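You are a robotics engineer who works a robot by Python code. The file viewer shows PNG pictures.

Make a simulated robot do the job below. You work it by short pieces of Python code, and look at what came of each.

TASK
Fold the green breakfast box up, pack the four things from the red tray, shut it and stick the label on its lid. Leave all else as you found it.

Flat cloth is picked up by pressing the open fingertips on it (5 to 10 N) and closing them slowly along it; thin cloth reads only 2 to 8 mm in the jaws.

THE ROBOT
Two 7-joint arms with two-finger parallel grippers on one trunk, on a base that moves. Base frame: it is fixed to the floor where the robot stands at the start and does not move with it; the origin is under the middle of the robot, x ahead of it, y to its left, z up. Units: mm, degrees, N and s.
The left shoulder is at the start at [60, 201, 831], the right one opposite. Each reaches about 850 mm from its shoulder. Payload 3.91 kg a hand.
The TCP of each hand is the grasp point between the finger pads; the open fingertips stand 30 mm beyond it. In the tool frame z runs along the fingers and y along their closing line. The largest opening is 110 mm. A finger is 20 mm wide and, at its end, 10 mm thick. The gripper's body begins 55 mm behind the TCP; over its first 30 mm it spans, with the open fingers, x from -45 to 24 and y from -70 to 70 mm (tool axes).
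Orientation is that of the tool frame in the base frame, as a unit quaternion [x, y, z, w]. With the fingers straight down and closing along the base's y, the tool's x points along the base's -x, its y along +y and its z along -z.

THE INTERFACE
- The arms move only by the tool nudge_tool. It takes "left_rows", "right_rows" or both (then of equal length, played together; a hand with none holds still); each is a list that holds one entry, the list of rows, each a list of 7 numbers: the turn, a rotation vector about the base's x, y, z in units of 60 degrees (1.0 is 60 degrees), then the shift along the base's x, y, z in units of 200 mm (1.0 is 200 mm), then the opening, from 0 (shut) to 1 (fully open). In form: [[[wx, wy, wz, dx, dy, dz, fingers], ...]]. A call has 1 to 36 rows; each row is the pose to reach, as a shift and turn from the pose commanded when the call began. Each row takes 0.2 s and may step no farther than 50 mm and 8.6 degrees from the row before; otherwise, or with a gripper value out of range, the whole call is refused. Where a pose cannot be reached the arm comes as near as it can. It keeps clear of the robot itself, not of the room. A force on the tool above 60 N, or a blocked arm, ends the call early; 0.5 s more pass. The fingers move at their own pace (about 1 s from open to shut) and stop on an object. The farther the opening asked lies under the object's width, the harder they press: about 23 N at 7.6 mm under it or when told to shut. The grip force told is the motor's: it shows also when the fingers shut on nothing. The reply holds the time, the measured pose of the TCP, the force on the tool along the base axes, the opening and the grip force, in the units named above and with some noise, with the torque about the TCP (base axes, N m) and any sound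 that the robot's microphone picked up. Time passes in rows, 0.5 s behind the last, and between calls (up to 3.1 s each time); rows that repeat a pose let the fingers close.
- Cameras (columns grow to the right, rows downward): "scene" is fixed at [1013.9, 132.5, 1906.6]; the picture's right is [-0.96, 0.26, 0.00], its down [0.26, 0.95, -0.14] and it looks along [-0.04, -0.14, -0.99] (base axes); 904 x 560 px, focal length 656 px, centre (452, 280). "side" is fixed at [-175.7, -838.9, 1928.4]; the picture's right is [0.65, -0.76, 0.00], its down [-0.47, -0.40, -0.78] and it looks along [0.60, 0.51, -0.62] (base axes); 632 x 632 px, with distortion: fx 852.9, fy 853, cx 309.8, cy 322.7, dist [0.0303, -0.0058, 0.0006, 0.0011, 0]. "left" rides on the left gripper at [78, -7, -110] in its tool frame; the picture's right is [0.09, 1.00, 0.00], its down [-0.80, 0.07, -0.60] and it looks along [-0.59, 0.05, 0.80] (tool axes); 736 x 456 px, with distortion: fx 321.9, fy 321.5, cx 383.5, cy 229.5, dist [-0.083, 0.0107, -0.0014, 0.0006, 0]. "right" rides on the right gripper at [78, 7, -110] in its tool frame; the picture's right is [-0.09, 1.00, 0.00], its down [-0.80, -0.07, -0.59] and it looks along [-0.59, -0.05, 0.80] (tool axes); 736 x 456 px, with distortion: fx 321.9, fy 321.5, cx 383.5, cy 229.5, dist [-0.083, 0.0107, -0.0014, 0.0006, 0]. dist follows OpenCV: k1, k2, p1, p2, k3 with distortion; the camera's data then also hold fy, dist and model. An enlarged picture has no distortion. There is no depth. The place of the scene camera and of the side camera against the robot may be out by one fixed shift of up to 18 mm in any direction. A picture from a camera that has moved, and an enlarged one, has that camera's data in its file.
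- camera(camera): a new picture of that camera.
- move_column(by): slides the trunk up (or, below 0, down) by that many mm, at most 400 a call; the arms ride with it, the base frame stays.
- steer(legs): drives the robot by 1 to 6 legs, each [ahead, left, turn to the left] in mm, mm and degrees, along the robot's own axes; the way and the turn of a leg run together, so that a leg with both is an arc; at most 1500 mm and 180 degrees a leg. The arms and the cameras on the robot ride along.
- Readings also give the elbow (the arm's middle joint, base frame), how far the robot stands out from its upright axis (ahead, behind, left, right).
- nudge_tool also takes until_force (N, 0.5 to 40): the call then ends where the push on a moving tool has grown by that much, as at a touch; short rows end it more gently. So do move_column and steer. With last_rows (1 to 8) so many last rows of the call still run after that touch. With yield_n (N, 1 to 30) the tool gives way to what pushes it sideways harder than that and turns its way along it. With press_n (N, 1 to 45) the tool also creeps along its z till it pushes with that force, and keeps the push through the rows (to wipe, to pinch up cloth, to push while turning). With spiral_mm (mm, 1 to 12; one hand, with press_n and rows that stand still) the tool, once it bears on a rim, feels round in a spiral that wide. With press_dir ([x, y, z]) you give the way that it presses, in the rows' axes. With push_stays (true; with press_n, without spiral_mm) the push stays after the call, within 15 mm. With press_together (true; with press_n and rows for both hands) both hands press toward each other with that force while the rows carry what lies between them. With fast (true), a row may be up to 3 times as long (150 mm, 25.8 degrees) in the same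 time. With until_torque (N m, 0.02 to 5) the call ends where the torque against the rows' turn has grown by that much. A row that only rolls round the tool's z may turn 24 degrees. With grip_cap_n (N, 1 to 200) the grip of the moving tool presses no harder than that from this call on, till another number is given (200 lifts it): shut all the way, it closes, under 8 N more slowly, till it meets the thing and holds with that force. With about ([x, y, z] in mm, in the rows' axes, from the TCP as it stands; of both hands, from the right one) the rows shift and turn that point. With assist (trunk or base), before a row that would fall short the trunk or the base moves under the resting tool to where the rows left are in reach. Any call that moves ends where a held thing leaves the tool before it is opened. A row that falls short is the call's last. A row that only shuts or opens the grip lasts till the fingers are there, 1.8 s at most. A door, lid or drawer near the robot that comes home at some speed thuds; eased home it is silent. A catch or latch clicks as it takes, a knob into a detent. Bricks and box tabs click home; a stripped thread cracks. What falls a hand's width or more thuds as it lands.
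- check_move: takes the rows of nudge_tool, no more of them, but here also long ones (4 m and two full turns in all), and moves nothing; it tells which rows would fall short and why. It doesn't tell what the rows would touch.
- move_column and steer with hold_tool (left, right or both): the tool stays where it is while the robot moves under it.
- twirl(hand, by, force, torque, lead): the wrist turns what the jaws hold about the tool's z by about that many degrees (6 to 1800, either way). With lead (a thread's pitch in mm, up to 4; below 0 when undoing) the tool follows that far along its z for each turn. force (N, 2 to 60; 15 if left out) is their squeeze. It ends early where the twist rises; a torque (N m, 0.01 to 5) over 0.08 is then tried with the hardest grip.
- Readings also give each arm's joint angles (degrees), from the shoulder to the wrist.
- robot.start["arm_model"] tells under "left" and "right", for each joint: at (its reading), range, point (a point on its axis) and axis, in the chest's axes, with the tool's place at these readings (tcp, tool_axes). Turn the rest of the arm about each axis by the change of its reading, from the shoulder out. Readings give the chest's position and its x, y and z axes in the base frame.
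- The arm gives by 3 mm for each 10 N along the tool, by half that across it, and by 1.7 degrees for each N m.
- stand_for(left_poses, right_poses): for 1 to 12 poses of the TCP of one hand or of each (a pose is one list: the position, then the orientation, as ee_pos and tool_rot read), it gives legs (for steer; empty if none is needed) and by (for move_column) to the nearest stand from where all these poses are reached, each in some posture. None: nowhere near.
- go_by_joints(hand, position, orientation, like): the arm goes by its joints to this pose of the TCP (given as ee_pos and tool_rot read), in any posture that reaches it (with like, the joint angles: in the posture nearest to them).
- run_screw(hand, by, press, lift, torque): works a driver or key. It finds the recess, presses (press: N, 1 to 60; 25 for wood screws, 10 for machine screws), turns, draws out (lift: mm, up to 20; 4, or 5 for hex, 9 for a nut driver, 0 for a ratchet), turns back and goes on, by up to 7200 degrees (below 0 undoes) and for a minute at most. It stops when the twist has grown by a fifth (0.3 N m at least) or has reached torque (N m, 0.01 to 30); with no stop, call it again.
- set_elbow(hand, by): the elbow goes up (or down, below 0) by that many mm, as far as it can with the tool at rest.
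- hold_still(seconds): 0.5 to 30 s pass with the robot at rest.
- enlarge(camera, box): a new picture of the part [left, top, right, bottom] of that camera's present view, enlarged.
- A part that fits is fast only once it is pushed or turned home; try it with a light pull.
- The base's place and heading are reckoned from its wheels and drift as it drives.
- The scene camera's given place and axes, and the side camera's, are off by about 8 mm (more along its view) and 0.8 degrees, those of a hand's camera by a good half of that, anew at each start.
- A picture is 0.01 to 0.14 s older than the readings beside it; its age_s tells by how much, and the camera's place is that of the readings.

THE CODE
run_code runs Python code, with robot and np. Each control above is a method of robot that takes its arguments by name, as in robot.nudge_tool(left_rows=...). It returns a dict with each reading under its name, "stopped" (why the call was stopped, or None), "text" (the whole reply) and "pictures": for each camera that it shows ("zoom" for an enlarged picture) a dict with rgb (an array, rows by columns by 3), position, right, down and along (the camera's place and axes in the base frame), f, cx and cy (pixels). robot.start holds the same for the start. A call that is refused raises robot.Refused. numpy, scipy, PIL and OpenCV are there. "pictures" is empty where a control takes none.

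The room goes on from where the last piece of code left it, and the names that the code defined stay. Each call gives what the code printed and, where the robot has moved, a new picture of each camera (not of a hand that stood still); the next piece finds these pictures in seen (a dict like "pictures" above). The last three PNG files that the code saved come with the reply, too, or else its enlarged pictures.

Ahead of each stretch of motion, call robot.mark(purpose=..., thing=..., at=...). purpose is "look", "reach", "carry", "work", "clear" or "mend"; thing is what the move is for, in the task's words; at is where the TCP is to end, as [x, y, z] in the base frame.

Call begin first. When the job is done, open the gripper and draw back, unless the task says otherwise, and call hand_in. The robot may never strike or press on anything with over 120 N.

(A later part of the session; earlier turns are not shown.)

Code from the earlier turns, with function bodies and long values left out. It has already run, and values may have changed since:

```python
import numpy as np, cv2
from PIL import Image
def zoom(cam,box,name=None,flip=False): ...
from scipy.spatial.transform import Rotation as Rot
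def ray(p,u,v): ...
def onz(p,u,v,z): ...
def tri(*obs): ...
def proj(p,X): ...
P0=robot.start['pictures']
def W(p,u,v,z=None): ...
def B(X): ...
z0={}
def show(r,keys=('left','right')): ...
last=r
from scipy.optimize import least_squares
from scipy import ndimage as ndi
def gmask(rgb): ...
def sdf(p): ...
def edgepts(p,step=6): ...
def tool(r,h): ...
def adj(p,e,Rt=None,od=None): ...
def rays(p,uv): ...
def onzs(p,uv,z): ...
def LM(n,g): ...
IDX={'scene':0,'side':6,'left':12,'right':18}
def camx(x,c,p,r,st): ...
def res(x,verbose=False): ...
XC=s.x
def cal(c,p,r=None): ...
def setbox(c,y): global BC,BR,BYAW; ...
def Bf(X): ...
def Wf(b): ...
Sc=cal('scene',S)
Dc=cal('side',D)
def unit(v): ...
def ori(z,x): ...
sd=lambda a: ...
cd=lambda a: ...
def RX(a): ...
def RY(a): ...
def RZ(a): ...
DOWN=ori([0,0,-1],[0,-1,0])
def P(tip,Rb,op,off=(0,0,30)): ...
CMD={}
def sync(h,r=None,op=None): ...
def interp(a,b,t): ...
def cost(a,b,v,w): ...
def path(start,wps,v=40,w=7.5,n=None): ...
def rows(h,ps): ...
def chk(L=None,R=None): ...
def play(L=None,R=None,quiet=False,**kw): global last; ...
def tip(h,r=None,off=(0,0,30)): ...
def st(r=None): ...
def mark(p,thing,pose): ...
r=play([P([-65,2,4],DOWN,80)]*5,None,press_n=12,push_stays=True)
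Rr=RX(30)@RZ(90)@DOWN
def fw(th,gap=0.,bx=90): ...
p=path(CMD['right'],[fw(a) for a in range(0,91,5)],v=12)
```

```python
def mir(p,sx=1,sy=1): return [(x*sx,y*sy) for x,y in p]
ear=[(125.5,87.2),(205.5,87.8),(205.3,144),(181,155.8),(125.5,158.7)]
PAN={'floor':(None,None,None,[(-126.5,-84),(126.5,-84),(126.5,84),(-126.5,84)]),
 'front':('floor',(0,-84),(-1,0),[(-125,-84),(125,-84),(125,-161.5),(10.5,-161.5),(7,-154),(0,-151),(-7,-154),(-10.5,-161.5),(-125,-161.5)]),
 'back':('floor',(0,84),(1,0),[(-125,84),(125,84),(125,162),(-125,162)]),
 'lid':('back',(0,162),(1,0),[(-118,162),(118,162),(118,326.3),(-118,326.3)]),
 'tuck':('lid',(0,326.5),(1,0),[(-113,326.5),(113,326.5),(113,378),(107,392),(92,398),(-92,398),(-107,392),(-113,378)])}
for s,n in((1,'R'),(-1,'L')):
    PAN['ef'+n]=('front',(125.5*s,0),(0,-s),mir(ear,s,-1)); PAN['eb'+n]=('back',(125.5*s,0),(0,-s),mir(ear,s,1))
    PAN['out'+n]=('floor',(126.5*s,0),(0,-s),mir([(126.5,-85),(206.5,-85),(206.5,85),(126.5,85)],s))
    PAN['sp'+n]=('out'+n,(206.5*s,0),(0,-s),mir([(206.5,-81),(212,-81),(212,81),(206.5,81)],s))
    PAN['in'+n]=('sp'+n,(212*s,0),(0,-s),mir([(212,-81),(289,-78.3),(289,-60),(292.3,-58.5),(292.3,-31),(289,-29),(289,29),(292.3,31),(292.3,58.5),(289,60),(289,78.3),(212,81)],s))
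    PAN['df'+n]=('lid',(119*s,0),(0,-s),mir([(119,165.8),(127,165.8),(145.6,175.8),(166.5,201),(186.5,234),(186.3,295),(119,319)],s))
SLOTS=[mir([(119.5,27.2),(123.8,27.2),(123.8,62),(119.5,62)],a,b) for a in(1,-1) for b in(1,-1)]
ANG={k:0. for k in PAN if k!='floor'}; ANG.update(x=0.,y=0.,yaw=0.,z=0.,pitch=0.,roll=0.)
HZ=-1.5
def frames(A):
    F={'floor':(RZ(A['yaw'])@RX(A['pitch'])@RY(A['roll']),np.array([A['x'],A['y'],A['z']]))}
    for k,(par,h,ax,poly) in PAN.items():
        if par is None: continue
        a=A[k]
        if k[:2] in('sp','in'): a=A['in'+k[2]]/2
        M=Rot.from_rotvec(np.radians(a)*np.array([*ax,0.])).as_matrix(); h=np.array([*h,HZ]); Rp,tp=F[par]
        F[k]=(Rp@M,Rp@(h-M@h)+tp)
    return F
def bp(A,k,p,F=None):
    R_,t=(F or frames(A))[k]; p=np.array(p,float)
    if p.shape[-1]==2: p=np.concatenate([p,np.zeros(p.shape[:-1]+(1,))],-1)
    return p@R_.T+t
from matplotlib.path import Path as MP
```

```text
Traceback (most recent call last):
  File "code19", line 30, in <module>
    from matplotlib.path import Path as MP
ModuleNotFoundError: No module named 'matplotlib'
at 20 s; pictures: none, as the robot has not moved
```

```python
def inpoly(poly,q):
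    poly=np.array(poly,float);a=poly;b=np.roll(poly,-1,0);x=q[:,:1];y=q[:,1:2]
    with np.errstate(all='ignore'): c=((a[:,1]>y)!=(b[:,1]>y))&(x<(b[:,0]-a[:,0])*(y-a[:,1])/(b[:,1]-a[:,1])+a[:,0])
    return c.sum(1)%2==1
def samp(poly,step=5):
    poly=np.array(poly,float);o=[];T=[]
    for a,b in zip(poly,np.roll(poly,-1,0)):
        n=max(1,int(np.linalg.norm(b-a)/step)); o+=[a+(b-a)*(i+.5)/n for i in range(n)]; T+=[unit(b-a)]*n
    return np.array(o),np.array(T)
SMP={k:samp(v[3]) for k,v in PAN.items()}
_s=[samp(s,4) for s in SLOTS]; SMP['floor']=tuple(np.concatenate([SMP['floor'][i]]+[s[i] for s in _s]) for i in(0,1))
def mpts(A,dz=-1.):
    F=frames(A); return np.concatenate([bp(A,k,np.c_[SMP[k][0],np.full(len(SMP[k][0]),dz)],F) for k in PAN]),np.concatenate([np.c_[SMP[k][1],np.zeros(len(SMP[k][1]))]@F[k][0].T for k in PAN])
OWN=np.concatenate([[k]*len(SMP[k][0]) for k in PAN])
def visible(A,X,cam):
    F=frames(A); o=Bf(cam['position']); vis=np.ones(len(X),bool); L=np.linalg.norm(X-o,axis=1)
    for k in PAN:
        R_,t=F[k]; ol=(o-t)@R_; xl=(X-t)@R_
        with np.errstate(all='ignore'): s=(ol[2]+1)/(ol[2]-xl[:,2])
        q=ol+(xl-ol)*s[:,None]; vis&=~((s>0)&((1-s)*L>4)&(OWN!=k)&inpoly(PAN[k][3],q[:,:2]))
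    return vis&((Wf(X)-cam['position'])@cam['along']>20)
def calp(c,p):
    if c in('left','right'): return adj(p,XC[IDX[c]:IDX[c]+6],tool(last,c)[1])
    return adj(p,XC[IDX[c]:IDX[c]+6])
def zbox(c,lo,hi,name=None):
    """enlarged, calibrated view of a box-frame region"""
    base=calp(c,robot.camera(camera=c)['pictures'][c]) if c in('left','right') else calp(c,P0[c])
    H,Wd=base['rgb'].shape[:2]
    uv=proj(base,Wf([[x,y,z] for x in(lo[0],hi[0]) for y in(lo[1],hi[1]) for z in(lo[2],hi[2])]))
    b=[max(0,uv[:,0].min()),max(0,uv[:,1].min()),min(Wd,uv[:,0].max()),min(H,uv[:,1].max())]
    return calp(c,zoom(c,[int(v) for v in b],name))
def hand(c): return calp(c,robot.camera(camera=c)['pictures'][c])
def overlay(cam,A=None,name='a.png',gain=1.):
    A=A or ANG; X,_=mpts(A); v=visible(A,X,cam); im=np.clip(cam['rgb']*float(gain),0,255).astype(np.uint8).copy()
    for u in proj(cam,Wf(X[v])):
        if np.all(np.abs(u)<3000): cv2.circle(im,(int(round(u[0]*8)),int(round(u[1]*8))),7,(255,255,0),-1,cv2.LINE_AA,3)
    if name: Image.fromarray(im).save(name)
    return im
def fit(cams,keys,A=None,rng=(10,6,4,2.5,2),prior=8.):
    A=dict(A or ANG); pre=[]
    for cam in cams:
        a=cv2.GaussianBlur(cam['rgb'].astype(np.float32),(0,0),1.0); g=gmask(cam['rgb']); lum=np.log(a.sum(2)+25)
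        wood=(a[...,0]-a[...,2]>0.12*a[...,0]+3)&(g<-0.015); green=g>0.025
        other=ndi.binary_opening(~wood&~green,iterations=3); pre.append((g,lum,ndi.maximum_filter(green,5)&~ndi.maximum_filter(other,5)))
    for R_ in rng:
        X,T=mpts(A); M=[]
        for cam,(g,lum,ok) in zip(cams,pre):
            v=np.where(visible(A,X,cam))[0]; Xw=Wf(X[v]); u=proj(cam,Xw); t=proj(cam,Wf(X[v]+T[v]))-u
            H,Wd=g.shape; good=(u[:,0]>5)&(u[:,0]<Wd-5)&(u[:,1]>5)&(u[:,1]<H-5)
            v,u,t,Xw=v[good],u[good],t[good],Xw[good]; n=np.c_[-t[:,1],t[:,0]]/np.linalg.norm(t,axis=1)[:,None]
            sc=cam['f']/((Xw-cam['position'])@cam['along']); ss=np.linspace(-1,1,41)
            q=u[:,None]+n[:,None]*(ss[None]*(R_*sc+1)[:,None])[...,None]
            f=lambda im,d:ndi.map_coordinates(im,[q[...,1]+d*n[:,1:2],q[...,0]+d*n[:,:1]],order=1,mode='nearest')
            e=(np.abs(f(g,1)-f(g,-1))*4+np.abs(f(lum,1)-f(lum,-1)))*f(ok.astype(np.float32),0)*(1-.35*ss**2)
            j=e.argmax(1); em=e.max(1); k=(em>0.06)&(j>0)&(j<40); i=np.arange(len(j))
            M.append((cam,v[k],q[i,j][k],n[k],np.minimum(em[k],.25)/.25/sc[k]))
        x0=np.array([A[k] for k in keys])
        def rs(x):
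            X,_=mpts({**A,**dict(zip(keys,x))})
            return np.concatenate([((proj(c,Wf(X[v]))-q)*n).sum(1)*w for c,v,q,n,w in M]+[(x-x0)/prior])
        s=least_squares(rs,x0,loss='cauchy',f_scale=max(.7,R_/4)); A.update(dict(zip(keys,map(float,s.x))))
    print({k:round(A[k],1) for k in keys},'n',[len(m[1]) for m in M],'med %.2f'%np.median(abs(s.fun))); return A
ANG.update(front=85,x=0,y=2,yaw=1.3)
cs=[zbox('scene',(-310,-170,0),(310,410,0)),zbox('side',(-310,-170,0),(310,200,80)),hand('right')]
ANG=fit(cs,['x','y','yaw','front','efL','efR'])
for c_,n in zip(cs,'abc'): overlay(c_,name=n+'.png')
```

```text
{'x': -0.6, 'y': 7.3, 'yaw': 1.4, 'front': 75.9, 'efL': -2.8, 'efR': 1.3} n [1221, 764, 501] med 0.34
at 20 s; pictures: a.png, b.png, c.png
```

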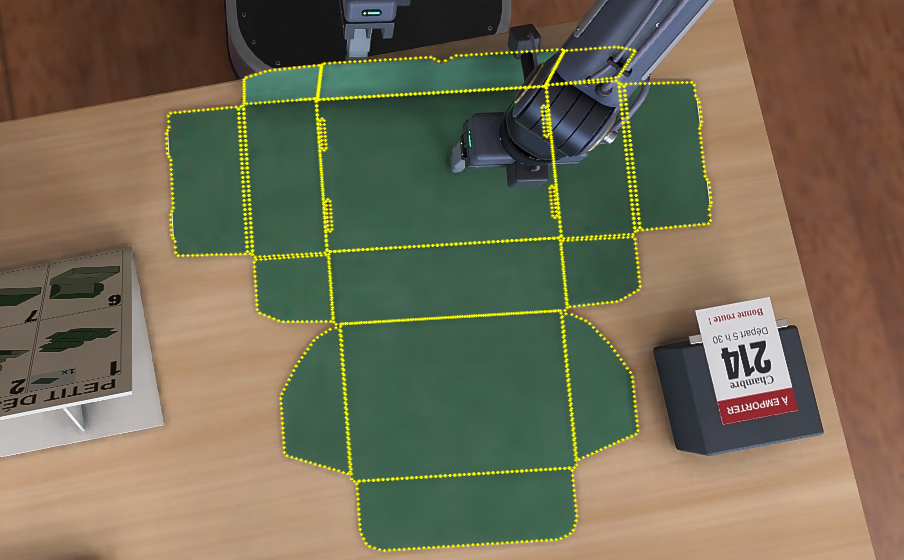

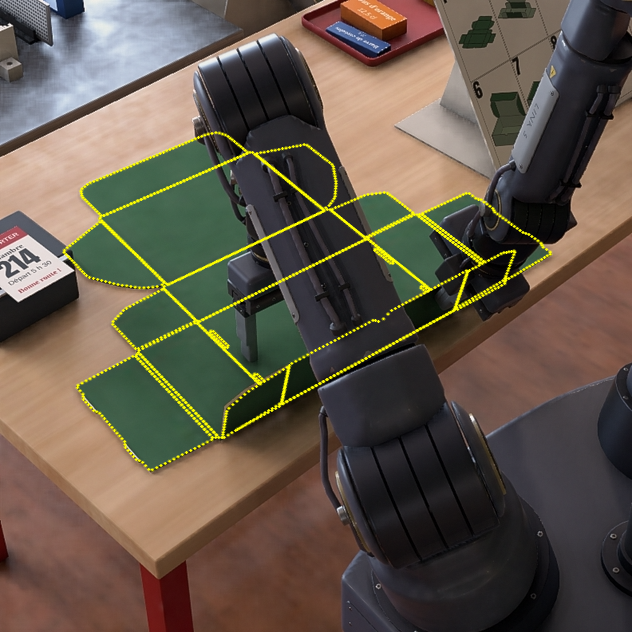

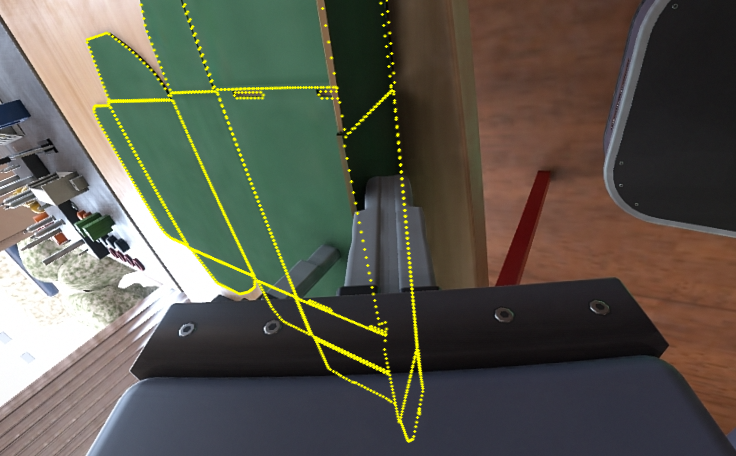

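```python
def rebase():
    setbox(Wf([ANG['x'],ANG['y'],0]),BYAW+ANG['yaw']); ANG.update(x=0.,y=0.,yaw=0.)
rebase()
def still(h,n=4): return [CMD[h]]*n
mark('work','front wall of the box',fw(120))
r=play(still('left'),None,press_n=30,push_stays=True)
p=path(CMD['right'],[fw(a) for a in range(80,121,5)],v=10)
play(None,p+[p[-1]]*3)
cs=[zbox('scene',(-310,-170,0),(310,410,0)),zbox('side',(-310,-170,0),(310,200,80)),hand('right')]
ANG['front']=116
ANG=fit(cs,['x','y','yaw','front','efL','efR']); overlay(cs[2],name='a.png');
p=path(CMD['right'],[fw(a) for a in (110,100,90,80)],v=12)
play(None,p+[p[-1]]*3)
cs=[zbox('scene',(-310,-170,0),(310,410,0)),zbox('side',(-310,-170,0),(310,200,80)),hand('right')]
ANG['front']=85
ANG=fit(cs,['x','y','yaw','front','efL','efR']); overlay(cs[2],name='b.png');
```

```text
t=21.0 stopped=None
   l tip [-64.7  -5.3  -1.2] F [-4.4 -1.6 30.9] T [-0.13, 0.04, 0.17] op 80.1 gf 0.1 [-22, 56, -4, 91, -24, 42, 37]
   r tip [  89.4 -107.7   52.4] F [ 2.4 -3.7 -0.5] T [-0.05, -0.03, -0.05] op 0.1 gf 16.7 [-46, 38, -27, 139, -132, 20, 65]
   {'left_mean force': [-3.05, 0.62, 26.16], 'left_still pressing with': 30, 'right_mean force': [1.49, -4.16, 0.09], "left joints allow a turn about the tool's z of": [230.0, -180.0]}
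t=22.7 stopped=None
   l tip [-64.7  -5.3  -1.2] F [-2.4 -0.6 30. ] T [-0.13, 0.13, 0.17] op 80.1 gf 0.0 [-22, 57, -4, 91, -24, 42, 37]
   r tip [ 88.7 -69.4  47. ] F [-2.1 -2.4  3.8] T [0.01, 0.04, 0.08] op 0.1 gf 16.7 [-41, 40, -27, 133, -136, 16, 63]
   {'left_mean force': [-2.5, -0.11, 30.08], 'left_still pressing with': 30, 'right_mean force': [-3.38, -1.91, 4.26], "right joints allow a turn about the tool's z of": [140.0, -260.0]}
{'x': -0.0, 'y': -0.1, 'yaw': 0.0, 'front': 114.0, 'efL': -3.3, 'efR': -1.3} n [1229, 707, 530] med 0.36
t=24.8 stopped=None
   l tip [-64.7  -5.2  -1.2] F [-3.7 -1.2 29.7] T [-0.13, 0.09, 0.2] op 80.1 gf 0.1 [-22, 56, -4, 91, -23, 42, 37]
   r tip [  92.9 -107.4   51.3] F [ 0.7 -0.5  0.6] T [0.05, 0.0, -0.02] op 0.1 gf 16.7 [-44, 37, -26, 140, -136, 20, 66]
   {'left_mean force': [-3.51, -0.45, 30.3], 'left_still pressing with': 30, 'right_mean force': [-0.19, -0.73, 0.47], "right joints allow a turn about the tool's z of": [130.0, -270.0]}
{'x': 0.0, 'y': -0.1, 'yaw': -0.0, 'front': 77.3, 'efL': -2.6, 'efR': 1.7} n [1234, 753, 480] med 0.40
at 25 s; pictures: scene, right, side, a.png, b.png
```

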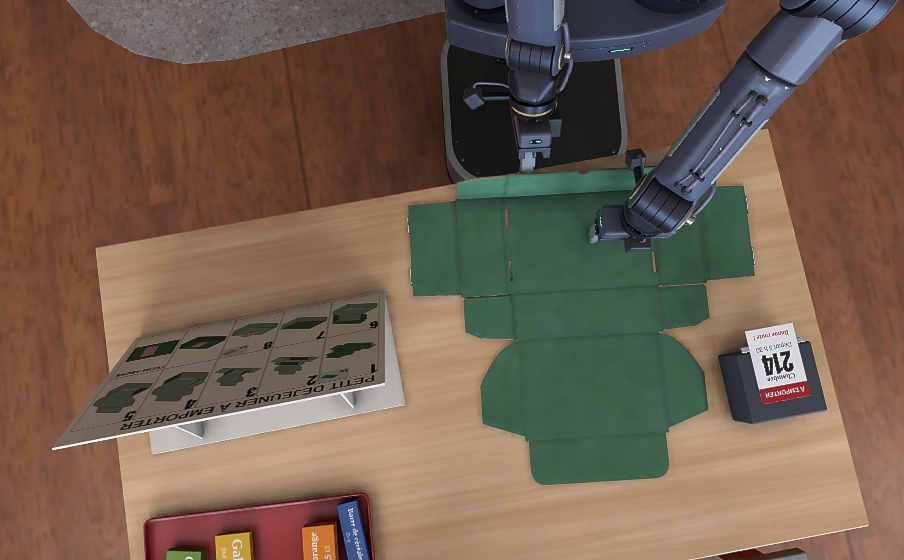

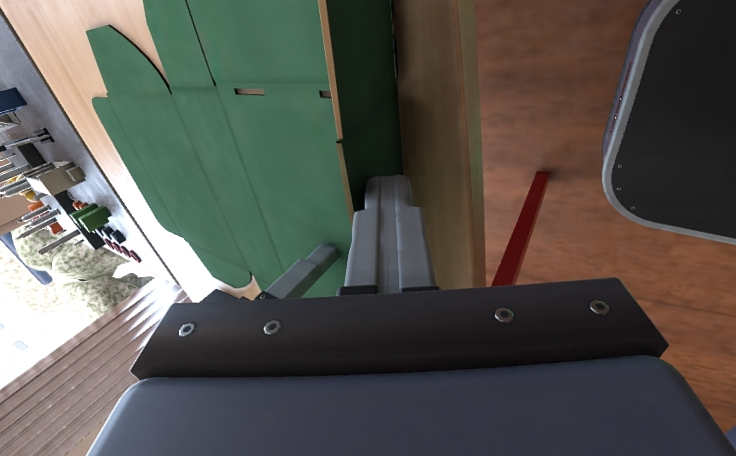

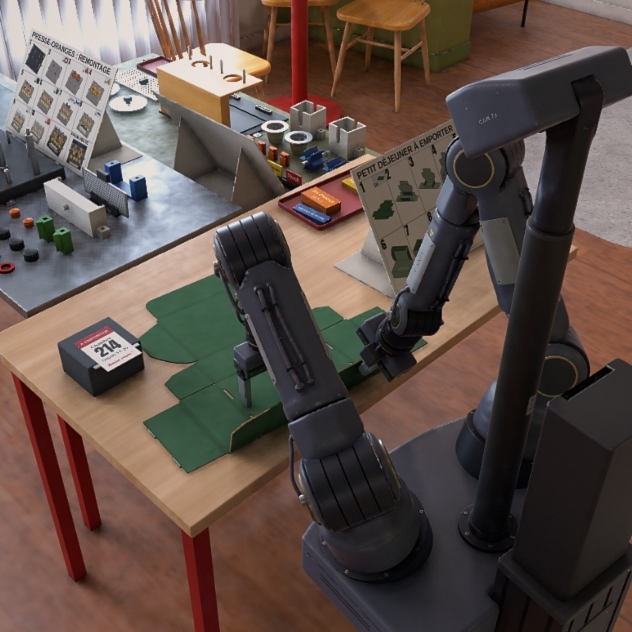

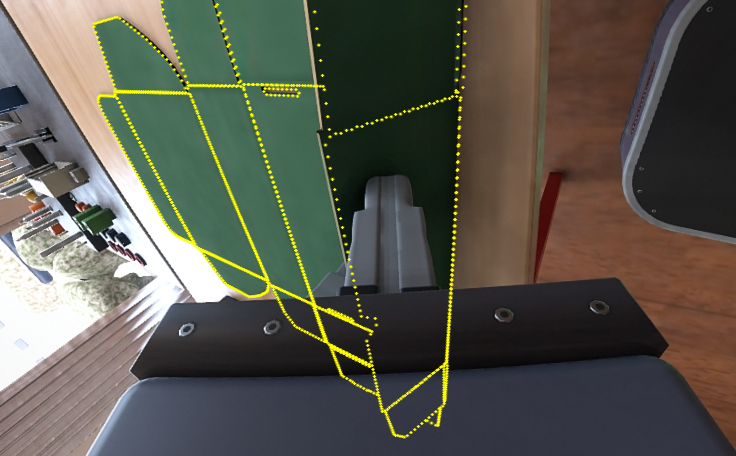

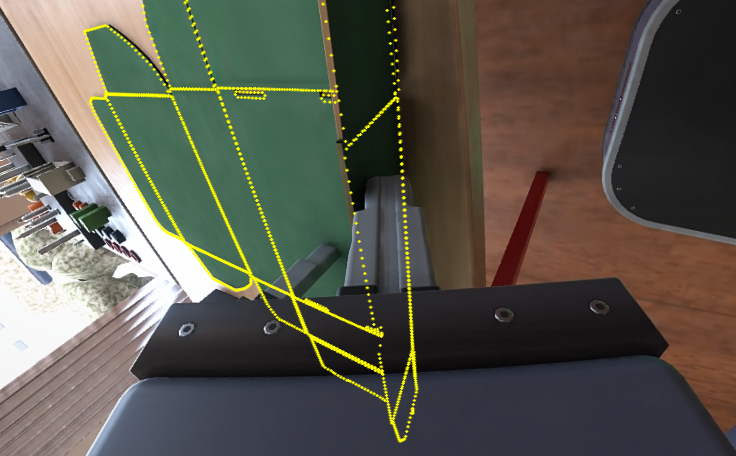

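```python
def fw2(th,r=60,bx=90):
    E=np.array([bx,-84-r*cd(th)-1.5*sd(th),r*sd(th)-1.5*cd(th)-1.5])
    return P(E,Rr,0,off=(0,-10,30))
mark('work','front wall of the box',fw2(137))
p=path(CMD['right'],[fw2(a) for a in range(90,138,6)]+[fw2(138)],v=12)
play(None,p+[p[-1]]*3)
def look(keys,cams=('scene','side','right'),lo=(-310,-170,0),hi=(310,410,80),show=None,**kw):
    global ANG,cs
    cs=[zbox(c,lo,hi) if c in('scene','side') else hand(c) for c in cams]
    if keys: ANG=fit(cs,keys,**kw)
    for i,n in zip(show or [],'abc'): overlay(cs[i],name=n+'.png')
ANG['front']=133
look(['x','y','yaw','front'],show=[2])
print(tip('right'))
```

```text
t=26.7 stopped=None
   l tip [-64.7  -5.3  -1.2] F [-3.2 -0.3 28.7] T [-0.12, 0.12, 0.17] op 80.1 gf 0.0 [-22, 56, -4, 91, -24, 42, 37]
   r tip [ 90.7 -51.5  35.6] F [-2.1 -6.5  3.9] T [-0.06, 0.02, 0.04] op 0.1 gf 16.8 [-38, 43, -26, 130, -139, 16, 65]
   {'left_mean force': [-2.83, 0.18, 28.93], 'left_still pressing with': 30, 'right_mean force': [-2.99, -6.04, 4.57], "right joints allow a turn about the tool's z of": [200.0, -260.0]}
{'x': -0.0, 'y': -0.1, 'yaw': 0.1, 'front': 134.1} n [1162, 717, 505] med 0.36
[ 90.7 -51.5  35.6]
at 27 s; pictures: scene, right, side, a.png
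```

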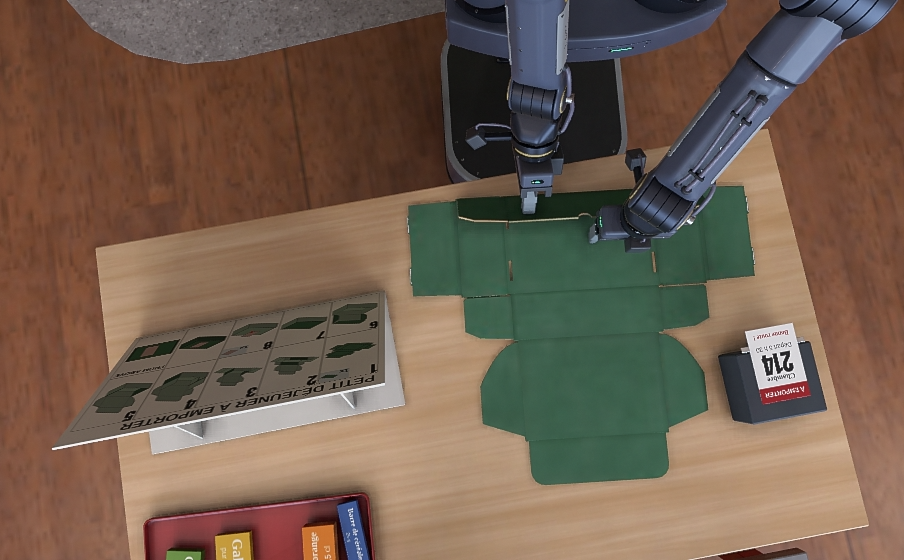

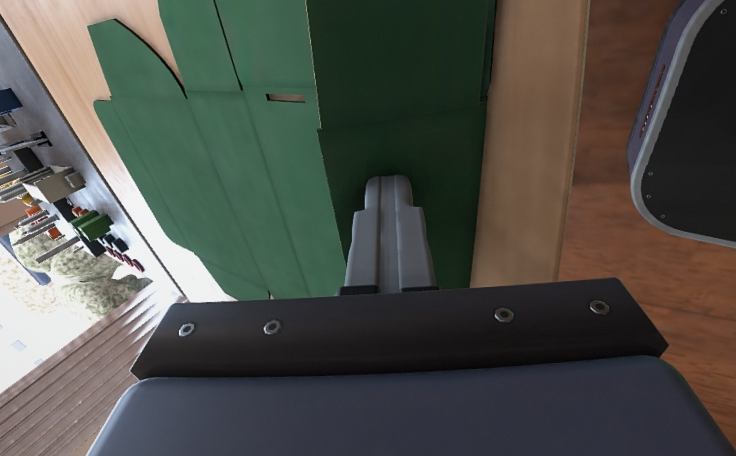

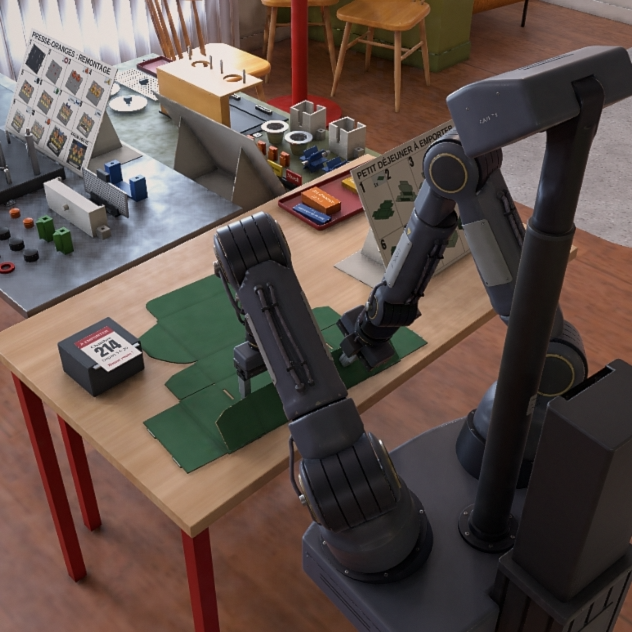

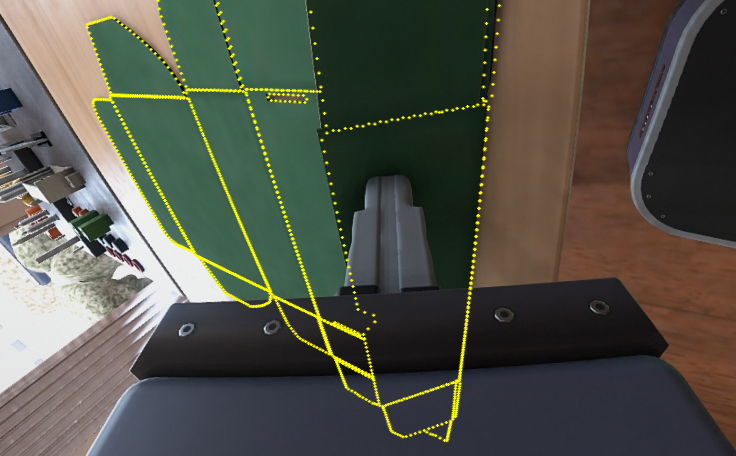

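```python
mark('clear','front wall of the box',P([130,-130,120],Rr,0))
p=path(CMD['right'],[fw2(a) for a in (125,110,95,80)]+[P([110,-125,100],Rr,0)],v=20)
play(None,p)
ANG['front']=88
look(['x','y','yaw','front','efL','efR'],show=[2,1])
```

```text
t=28.5 stopped=None
   l tip [-64.7  -5.2  -1.2] F [-2.7 -0.7 28.7] T [-0.12, 0.17, 0.15] op 80.1 gf 0.0 [-22, 56, -4, 91, -23, 42, 37]
   r tip [ 110.7 -125.3  103.8] F [ 0.3 -0.3 -0.5] T [0.03, 0.01, 0.0] op 0.1 gf 16.8 [-72, 30, -56, 143, -120, 5, 48]
   {'left_still pressing with': 30, "right joints allow a turn about the tool's z of": [150.0, -260.0]}
{'x': 0.2, 'y': 0.1, 'yaw': 0.0, 'front': 89.9, 'efL': -3.9, 'efR': -0.0} n [1231, 825, 586] med 0.47
at 28 s; pictures: scene, right, side, a.png, b.png
```

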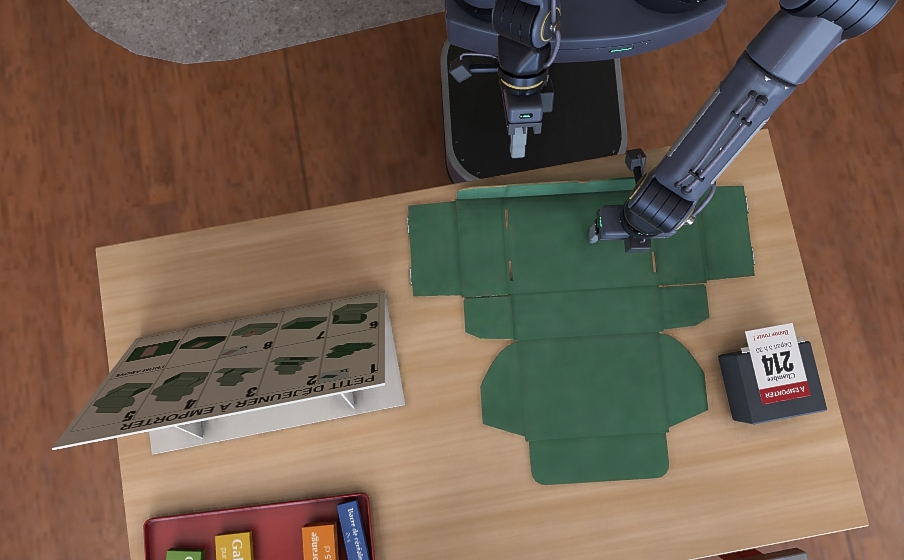

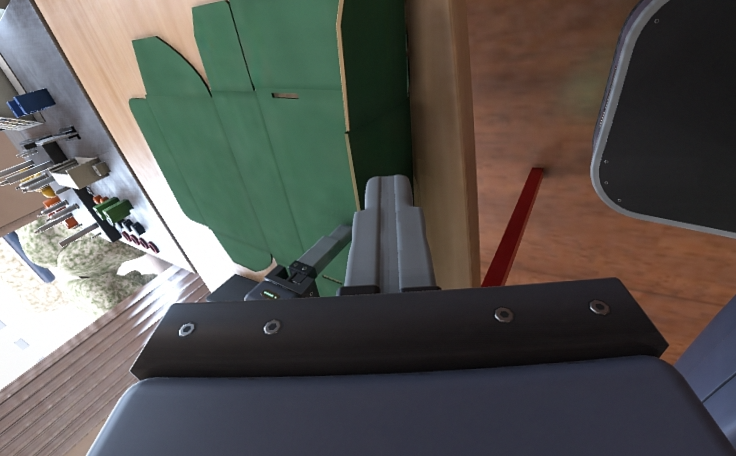

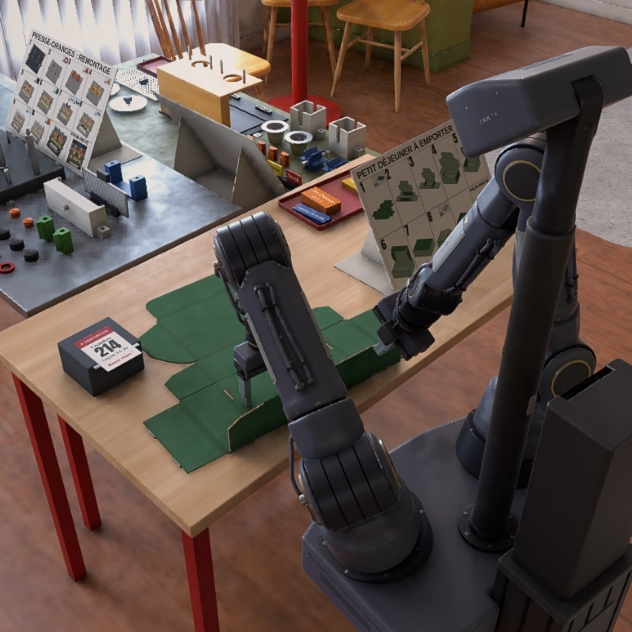

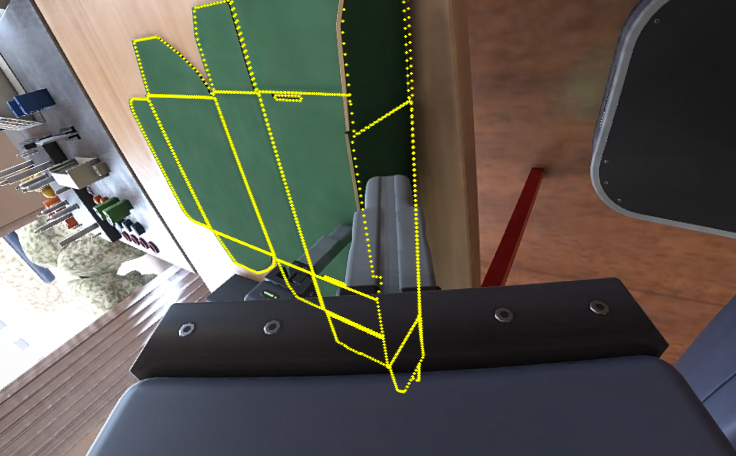

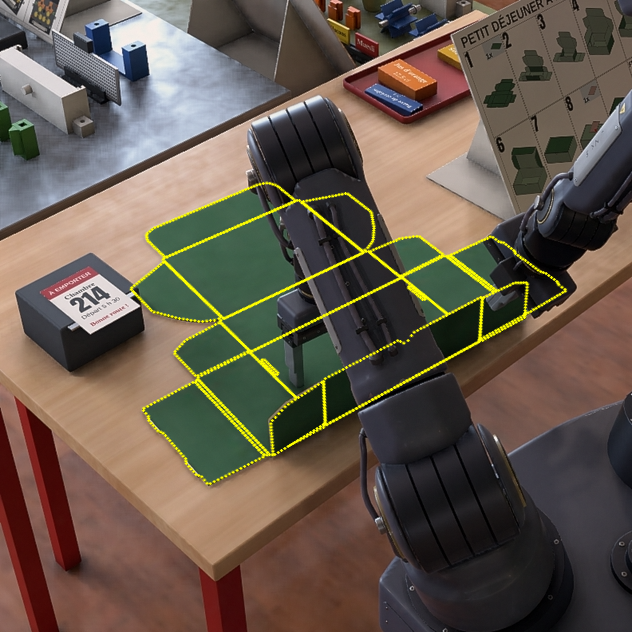

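```python
def hboxes(g,h):
    B_={}
    for s,n in((1,'+'),(-1,'-')):
        yy=lambda a,b:sorted([s*(g/2+a),s*(g/2+b)])
        B_['tip'+n]=[(-10,10),yy(0,10),(5,30)]; B_['fin'+n]=[(-12,12),yy(0,15),(-42,5)]; B_['mnt'+n]=[(-12.5,12.5),yy(0,17.5),(-66,-42)]
    B_['rail']=[(-24,24),(-57,57),(-72,-55)]; B_['house']=[(-26,26),(-56,56),(-102,-72)]; B_['motor']=[(-45,-24),(-18,18),(-92,-62)]
    cy=-7 if h=='left' else 7
    B_['cam']=[(66,104),(cy-16,cy+16),(-136,-98)]; B_['strut']=[(30,70),(cy-7,cy+7),(-128,-112)]
    return {k:np.array(v,float) for k,v in B_.items()}
def hdist(pose,h,Xw):
    t,Rm,g=pose; q=(Xw-t)@Rm; out={}
    for k,b in hboxes(g,h).items():
        d=np.abs(q-b.mean(1))-(b[:,1]-b[:,0])/2; out[k]=np.linalg.norm(np.maximum(d,0),axis=1)+np.minimum(d.max(1),0)
    d=np.c_[np.hypot(q[:,0],q[:,1])-38,np.abs(q[:,2]+150)-50]; out['neck']=np.linalg.norm(np.maximum(d,0),axis=1)+np.minimum(d.max(1),0)
    out['wrist']=np.linalg.norm(q-[0,0,-205],axis=1)-55
    return out
def hcorners(pose,h):
    t,Rm,g=pose; return {k:np.array([[x,y,z] for x in b[0] for y in b[1] for z in b[2]])@Rm.T+t for k,b in hboxes(g,h).items()}
def drawhand(im,cam,pose,h,col=(0,255,255)):
    for k,c in hcorners(pose,h).items():
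        u=proj(cam,c)
        for i in range(8):
            for j in(1,2,4):
                if not i&j: cv2.line(im,tuple(int(v) for v in u[i]),tuple(int(v) for v in u[i|j]),col,1,cv2.LINE_AA)
    t,Rm,g=pose
    for z,r_ in((-110,38),(-200,38)):
        a=np.linspace(0,2*np.pi,30); cv2.polylines(im,[proj(cam,np.c_[r_*np.cos(a),r_*np.sin(a),a*0+z]@Rm.T+t).astype(np.int32)],True,col)
    c=t+Rm@[0,0,-205]; cv2.circle(im,tuple(int(v) for v in proj(cam,c)[0]),int(55*cam['f']/np.linalg.norm(c-cam['position'])),col)
def grid(poly,step=4):
    p=np.array(poly,float); g=np.stack(np.meshgrid(np.arange(p[:,0].min(),p[:,0].max(),step),np.arange(p[:,1].min(),p[:,1].max(),step)),-1).reshape(-1,2)
    return np.r_[g[inpoly(p,g)],samp(p,2)[0]]
GR={k:np.c_[grid(v[3]),np.full(len(grid(v[3])),-1.5)] for k,v in PAN.items()}
def quad(a,b,c,d,n=50):
    u,v=np.meshgrid(np.linspace(0,1,n),np.linspace(0,1,n));u=u.reshape(-1,1);v=v.reshape(-1,1); a,b,c,d=map(np.array,(a,b,c,d)); return a*(1-u)*(1-v)+b*u*(1-v)+c*u*v+d*(1-u)*v
ca,cb=W(Sc,386,292,800),W(Sc,139,337,800); ctr=tri((Sc,53,448),(Dc,471,110))[0]; ctl=W(Sc,385,385,ctr[2]); print(Bf(ca),Bf(cb),Bf(ctl),Bf(ctr))
Sl=cal('scene',z0['Slabel']); Dl=cal('side',z0['Dlabel'])
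lab=[tri((Sl,*a),(Dl,*b)) for a,b in(((318,96),(471,307)),((531,57),(305,396)),((611,382),(141,259)),((397,423),(303,176)))]
print('label',[(Bf(a),b) for a,b in lab])
dtop=[W(Sl,*q,lab[2][0][2]-1) for q in((296,193),(611,140),(686,450),(352,513))]; print('disp',Bf(np.array(dtop)))
OBS={'card':quad(ca,cb,ctr,ctl,80),'label':quad(*[a for a,b in lab],20),'disp':np.concatenate([quad(*[np.array(a)-[0,0,dz] for a in dtop],25) for dz in(0,20,40,60)])}
def clear(pose,h,A=None,lim=12,skip=()):
    A=A or ANG; F=frames(A); o=[]
    for k,X in list({k:Wf(bp(A,k,GR[k],F)) for k in PAN if k not in skip}.items())+list(OBS.items()):
        d={n:v.min()-(1.5 if k in PAN else 0) for n,v in hdist(pose,h,X).items()}
        for grp in(('tip+','tip-','fin+','fin-'),[n for n in d if n[:3] not in('tip','fin')]):
            n=min(grp,key=d.get)
            if d[n]<lim: o.append('%s/%s %.0f'%(k,n,d[n]))
    zz={k:c[:,2].min()-800 for k,c in hcorners(pose,h).items()}; zz['wrist']=(pose[0]+pose[1]@[0,0,-205])[2]-855; n=min(zz,key=zz.get)
    if zz[n]<lim: o.append('table/%s %.0f'%(n,zz[n]))
    return o
def cur(h): return (*tool(last,h),last[h+'_opening'])
c1=zbox('side',(40,-260,80),(200,-100,340)); im=c1['rgb'].copy(); drawhand(im,c1,cur('right'),'right'); Image.fromarray(im).save('a.png')
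c1=zbox('scene',(-100,-260,80),(200,100,340)); im=c1['rgb'].copy(); drawhand(im,c1,cur('right'),'right');drawhand(im,c1,cur('left'),'left'); Image.fromarray(im).save('b.png')
zoom('right',[340,160,440,240],'c.png');
```

```text
[333.6  68.5  -2.6] [748.5 118.9  -2.6] [316.  215.9 259.7] [732.3 267.7 259.7]
label [(array([-228.7,  172.1,   71. ]), array([0.9, 0.9])), (array([-304.4,  163.4,   71.9]), array([0.4, 0.4])), (array([-317.7,  276.1,   72.2]), array([0.4, 0.4])), (array([-242.5,  285.2,   71.7]), array([0.7, 0.7]))]
disp [[-217.8  205.5   71.2]
 [-329.3  194.    71.2]
 [-341.3  300.8   71.2]
 [-224.3  314.9   71.2]]
at 28 s; pictures: a.png, b.png, c.png
```

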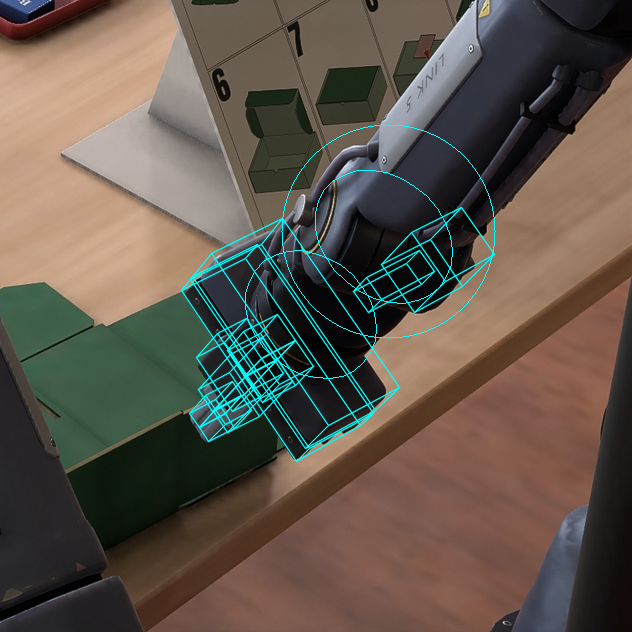

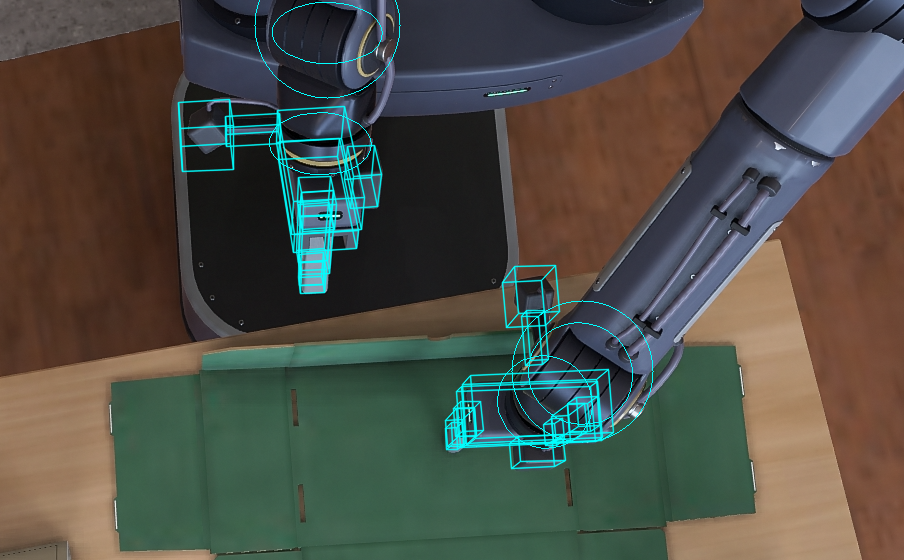

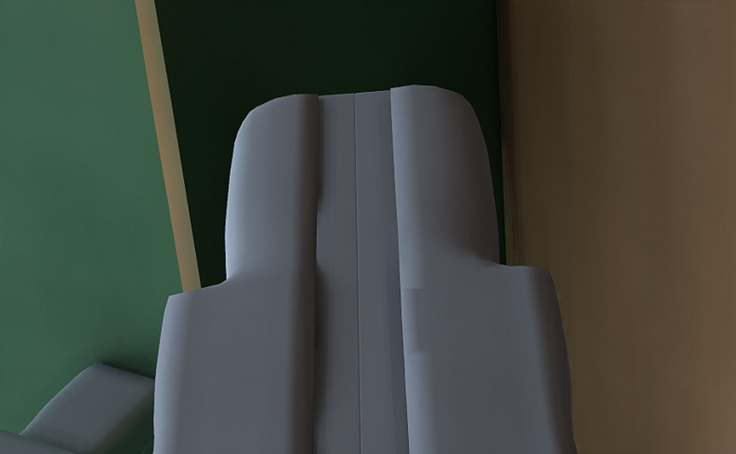

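```python
RE=RY(-1)@RZ(-90)@DOWN; print(RE.round(2).tolist())
wp=[P([170,-20,110],RZ(20)@DOWN,0),P([215,90,70],RZ(-60)@DOWN,0),P([210,122,6],RE,0,off=(10,0,30))]
p=path(CMD['right'],wp,v=35)
chk(None,p); print([clear(q,'right') for q in p[::3]+[p[-1]]])
mark('reach','back wall of the box',p[-1])
play(None,p)
r=play(None,path(CMD['right'],[P([210,122,-6],RE,0,off=(10,0,30))],v=1),until_force=1.5)
print(tip('right',off=(10,0,30)))
```

```text
[[-1.0, -0.0, 0.02], [-0.0, 1.0, 0.0], [-0.02, -0.0, -1.0]]
every row is in reach
[[], [], [], [], [], [], [], [], ['ebR/tip- 7', 'table/tip+ 9'], ['ebR/tip- 7', 'table/tip+ 9']]
t=34.9 stopped=None
   l tip [-64.6  -5.2  -1.2] F [-2.6 -1.  29.8] T [-0.1, 0.08, 0.2] op 80.1 gf 0.1 [-22, 56, -4, 91, -23, 42, 37]
   r tip [222.  121.6   6.1] F [-0.6 -0.6  0.3] T [0.05, -0.02, 0.04] op 0.1 gf 17.1 [-14, 66, -41, 63, 19, 57, 76]
   {'left_still pressing with': 30, "right joints allow a turn about the tool's z of": [110.0, -280.0]}
t=37.4 stopped=stopped in row 10 (right hand): the force on the tool changed by as much as was asked; the commanded pose now lies on the row's line, as far along as the tool got
   l tip [-64.6  -5.2  -1.2] F [-2.5 -1.5 31.2] T [-0.14, 0.08, 0.22] op 80.1 gf 0.0 [-22, 56, -4, 91, -23, 42, 37]
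   r tip [221.9 121.8  -2.3] F [ 0.1 -1.2  1.4] T [-0.0, 0.02, 0.02] op 0.1 gf 16.9 [-14, 67, -40, 63, 19, 56, 75]
   {'left_still pressing with': 30, "right joints allow a turn about the tool's z of": [110.0, -280.0], 'stopped in row 10 (right hand)': "the force on the tool changed by as much as was asked; the commanded pose now lies on the row's line, as far along as the tool got"}
[211.9 121.8  -2.4]
at 37 s; pictures: scene, right, side
```

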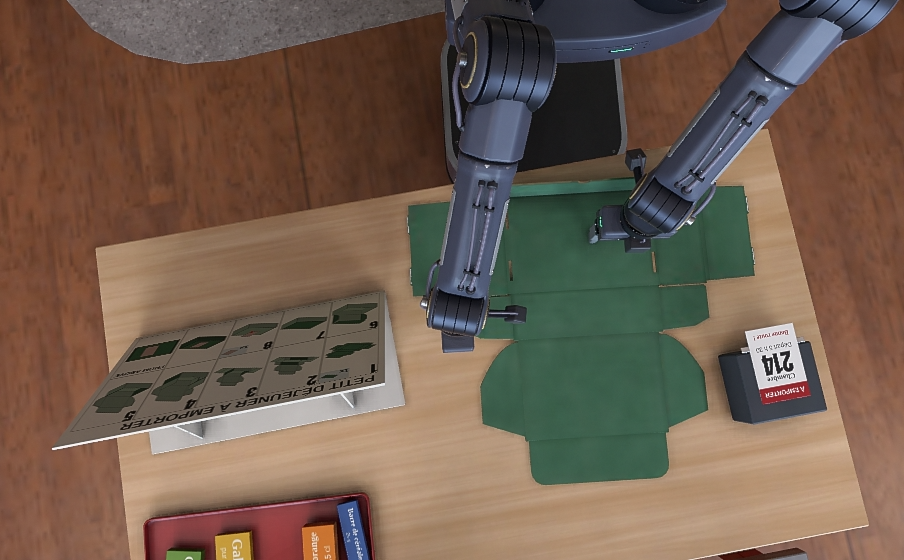

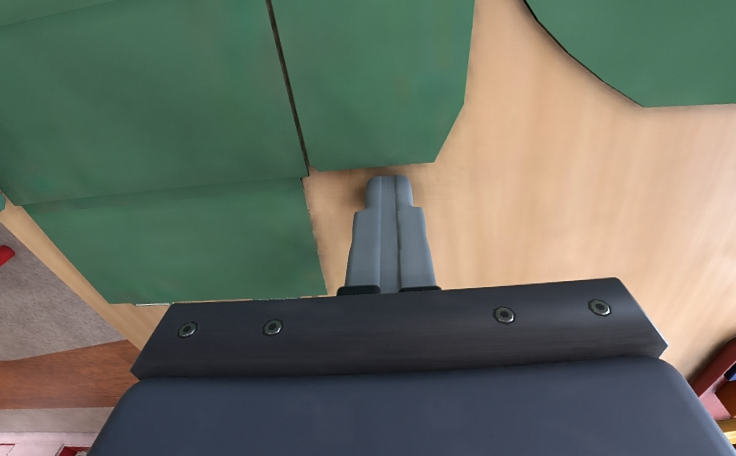

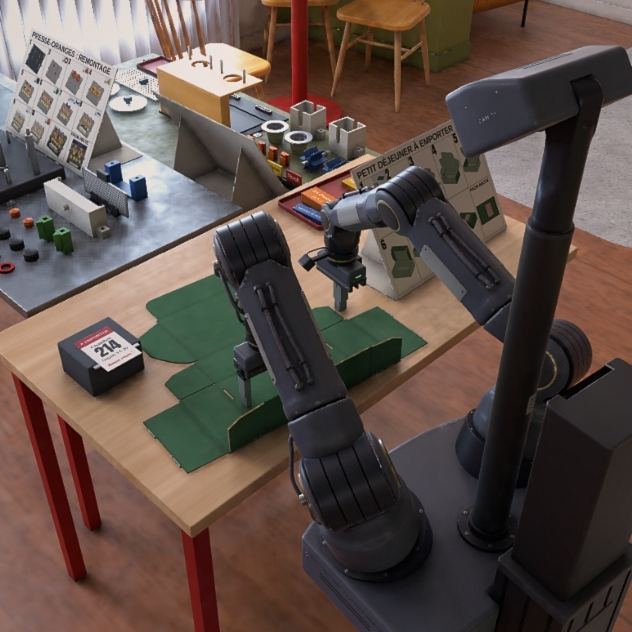

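```python
mark('work','back wall of the box',P([205,122,-2],RE,0,off=(10,0,30)))
t0=tip('right',off=(10,0,30))
q=P(t0+[-5,0,0.1],RE,0,off=(10,0,30))
r=play(None,path(CMD['right'],[q],v=2.5)+[q]*3,press_n=4,press_dir=(-BR[:,0]).tolist())
print(tip('right',off=(10,0,30)))
zoom('right',[320,120,470,215],'a.png');
```

```text
t=38.8 stopped=None
   l tip [-64.6  -5.2  -1.2] F [-3.3 -1.6 30.1] T [-0.15, 0.08, 0.17] op 80.1 gf 0.1 [-22, 56, -4, 91, -23, 42, 37]
   r tip [216.1 122.7  -2.3] F [4.7 0.2 0.8] T [0.01, -0.08, -0.04] op 0.1 gf 17.0 [-15, 67, -41, 63, 19, 56, 77]
   {'left_mean force': [-4.85, -0.61, 30.83], 'left_still pressing with': 30, 'right_mean force': [5.46, -0.51, 0.13], "right joints allow a turn about the tool's z of": [110.0, -280.0]}
[206.1 122.6  -2.6]
at 39 s; pictures: scene, right, side, a.png
```

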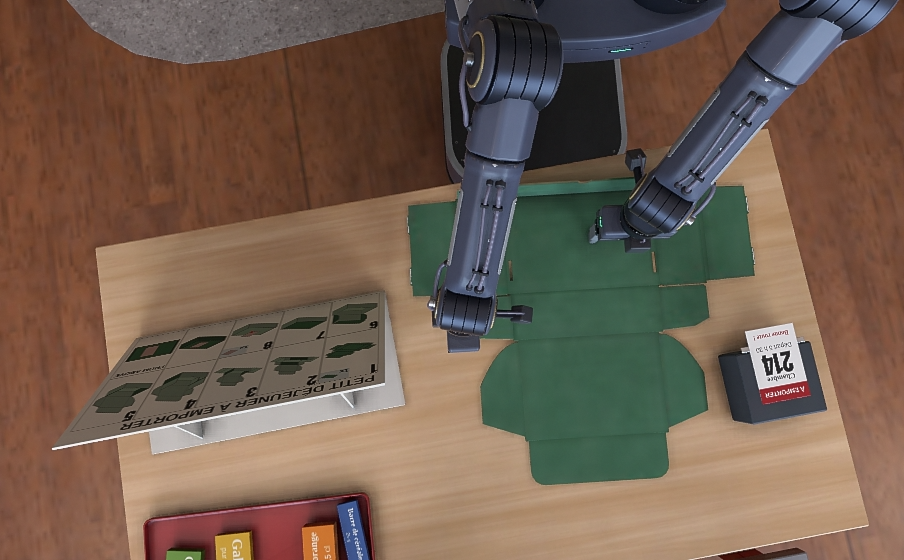

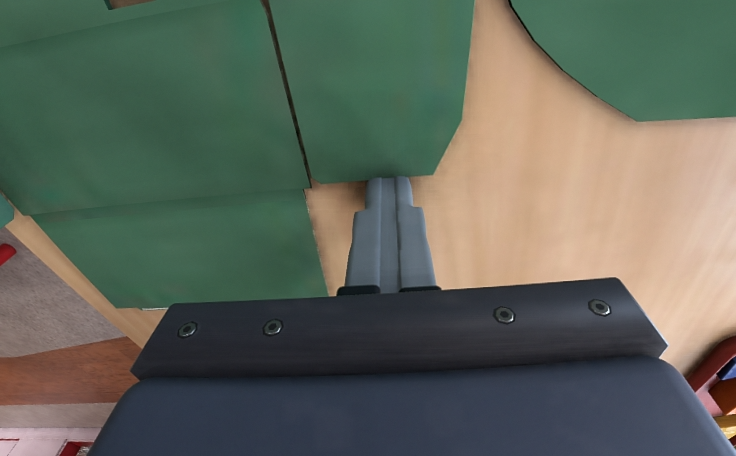

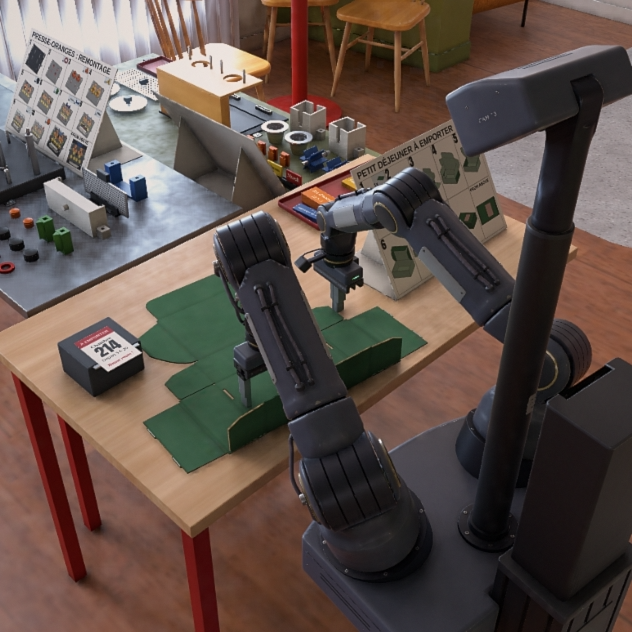

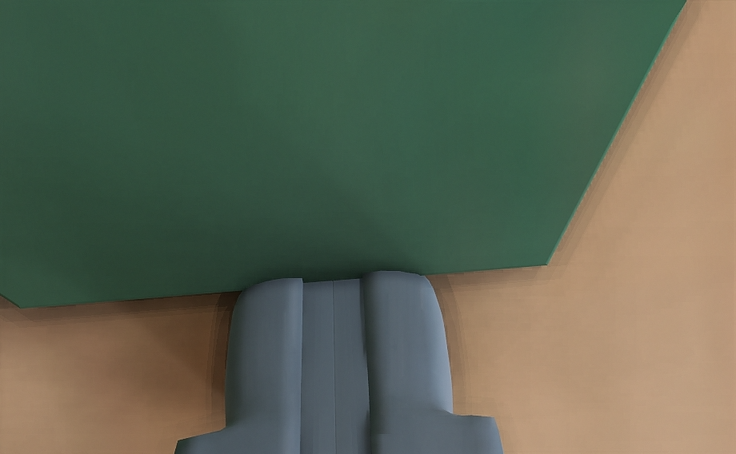

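```python
t0=tip('right',off=(10,0,28.5)); Rb0=BR.T@CMD['right'][1]
def earp(th,tilt):
    return P(t0+[80*(cd(th)-1),0,80*sd(th)],RY(tilt)@Rb0,0,off=(10,0,28.5))
ps=[earp(a,b) for a,b in((0.7,0),(2,0.5),(4,2),(6.5,5),(9,8),(12,12),(15,16),(18,20),(21,24),(24,28))]
r=play(None,ps,press_n=4,press_dir=(-BR[:,0]).tolist())
print(tip('right',off=(10,0,30)))
ANG['ebR']=24
look(['ebR','back'],show=[2,1],lo=(0,0,0),hi=(310,300,80))
```

```text
t=41.3 stopped=None
   l tip [-64.6  -5.2  -1.2] F [-3.8 -1.2 30.5] T [-0.09, 0.1, 0.18] op 80.1 gf 0.1 [-22, 56, -4, 91, -23, 42, 37]
   r tip [195.1 123.   26.3] F [ 0.1 -0.7 -0.1] T [-0.03, 0.0, 0.0] op 0.1 gf 17.1 [1, 62, -26, 59, 32, 67, 62]
   {'left_still pressing with': 30, "right joints allow a turn about the tool's z of": [120.0, -270.0]}
[186.1 123.   30.7]
{'ebR': -0.2, 'back': -0.2} n [499, 394, 399] med 0.34
at 41 s; pictures: scene, right, side, a.png, b.png
```

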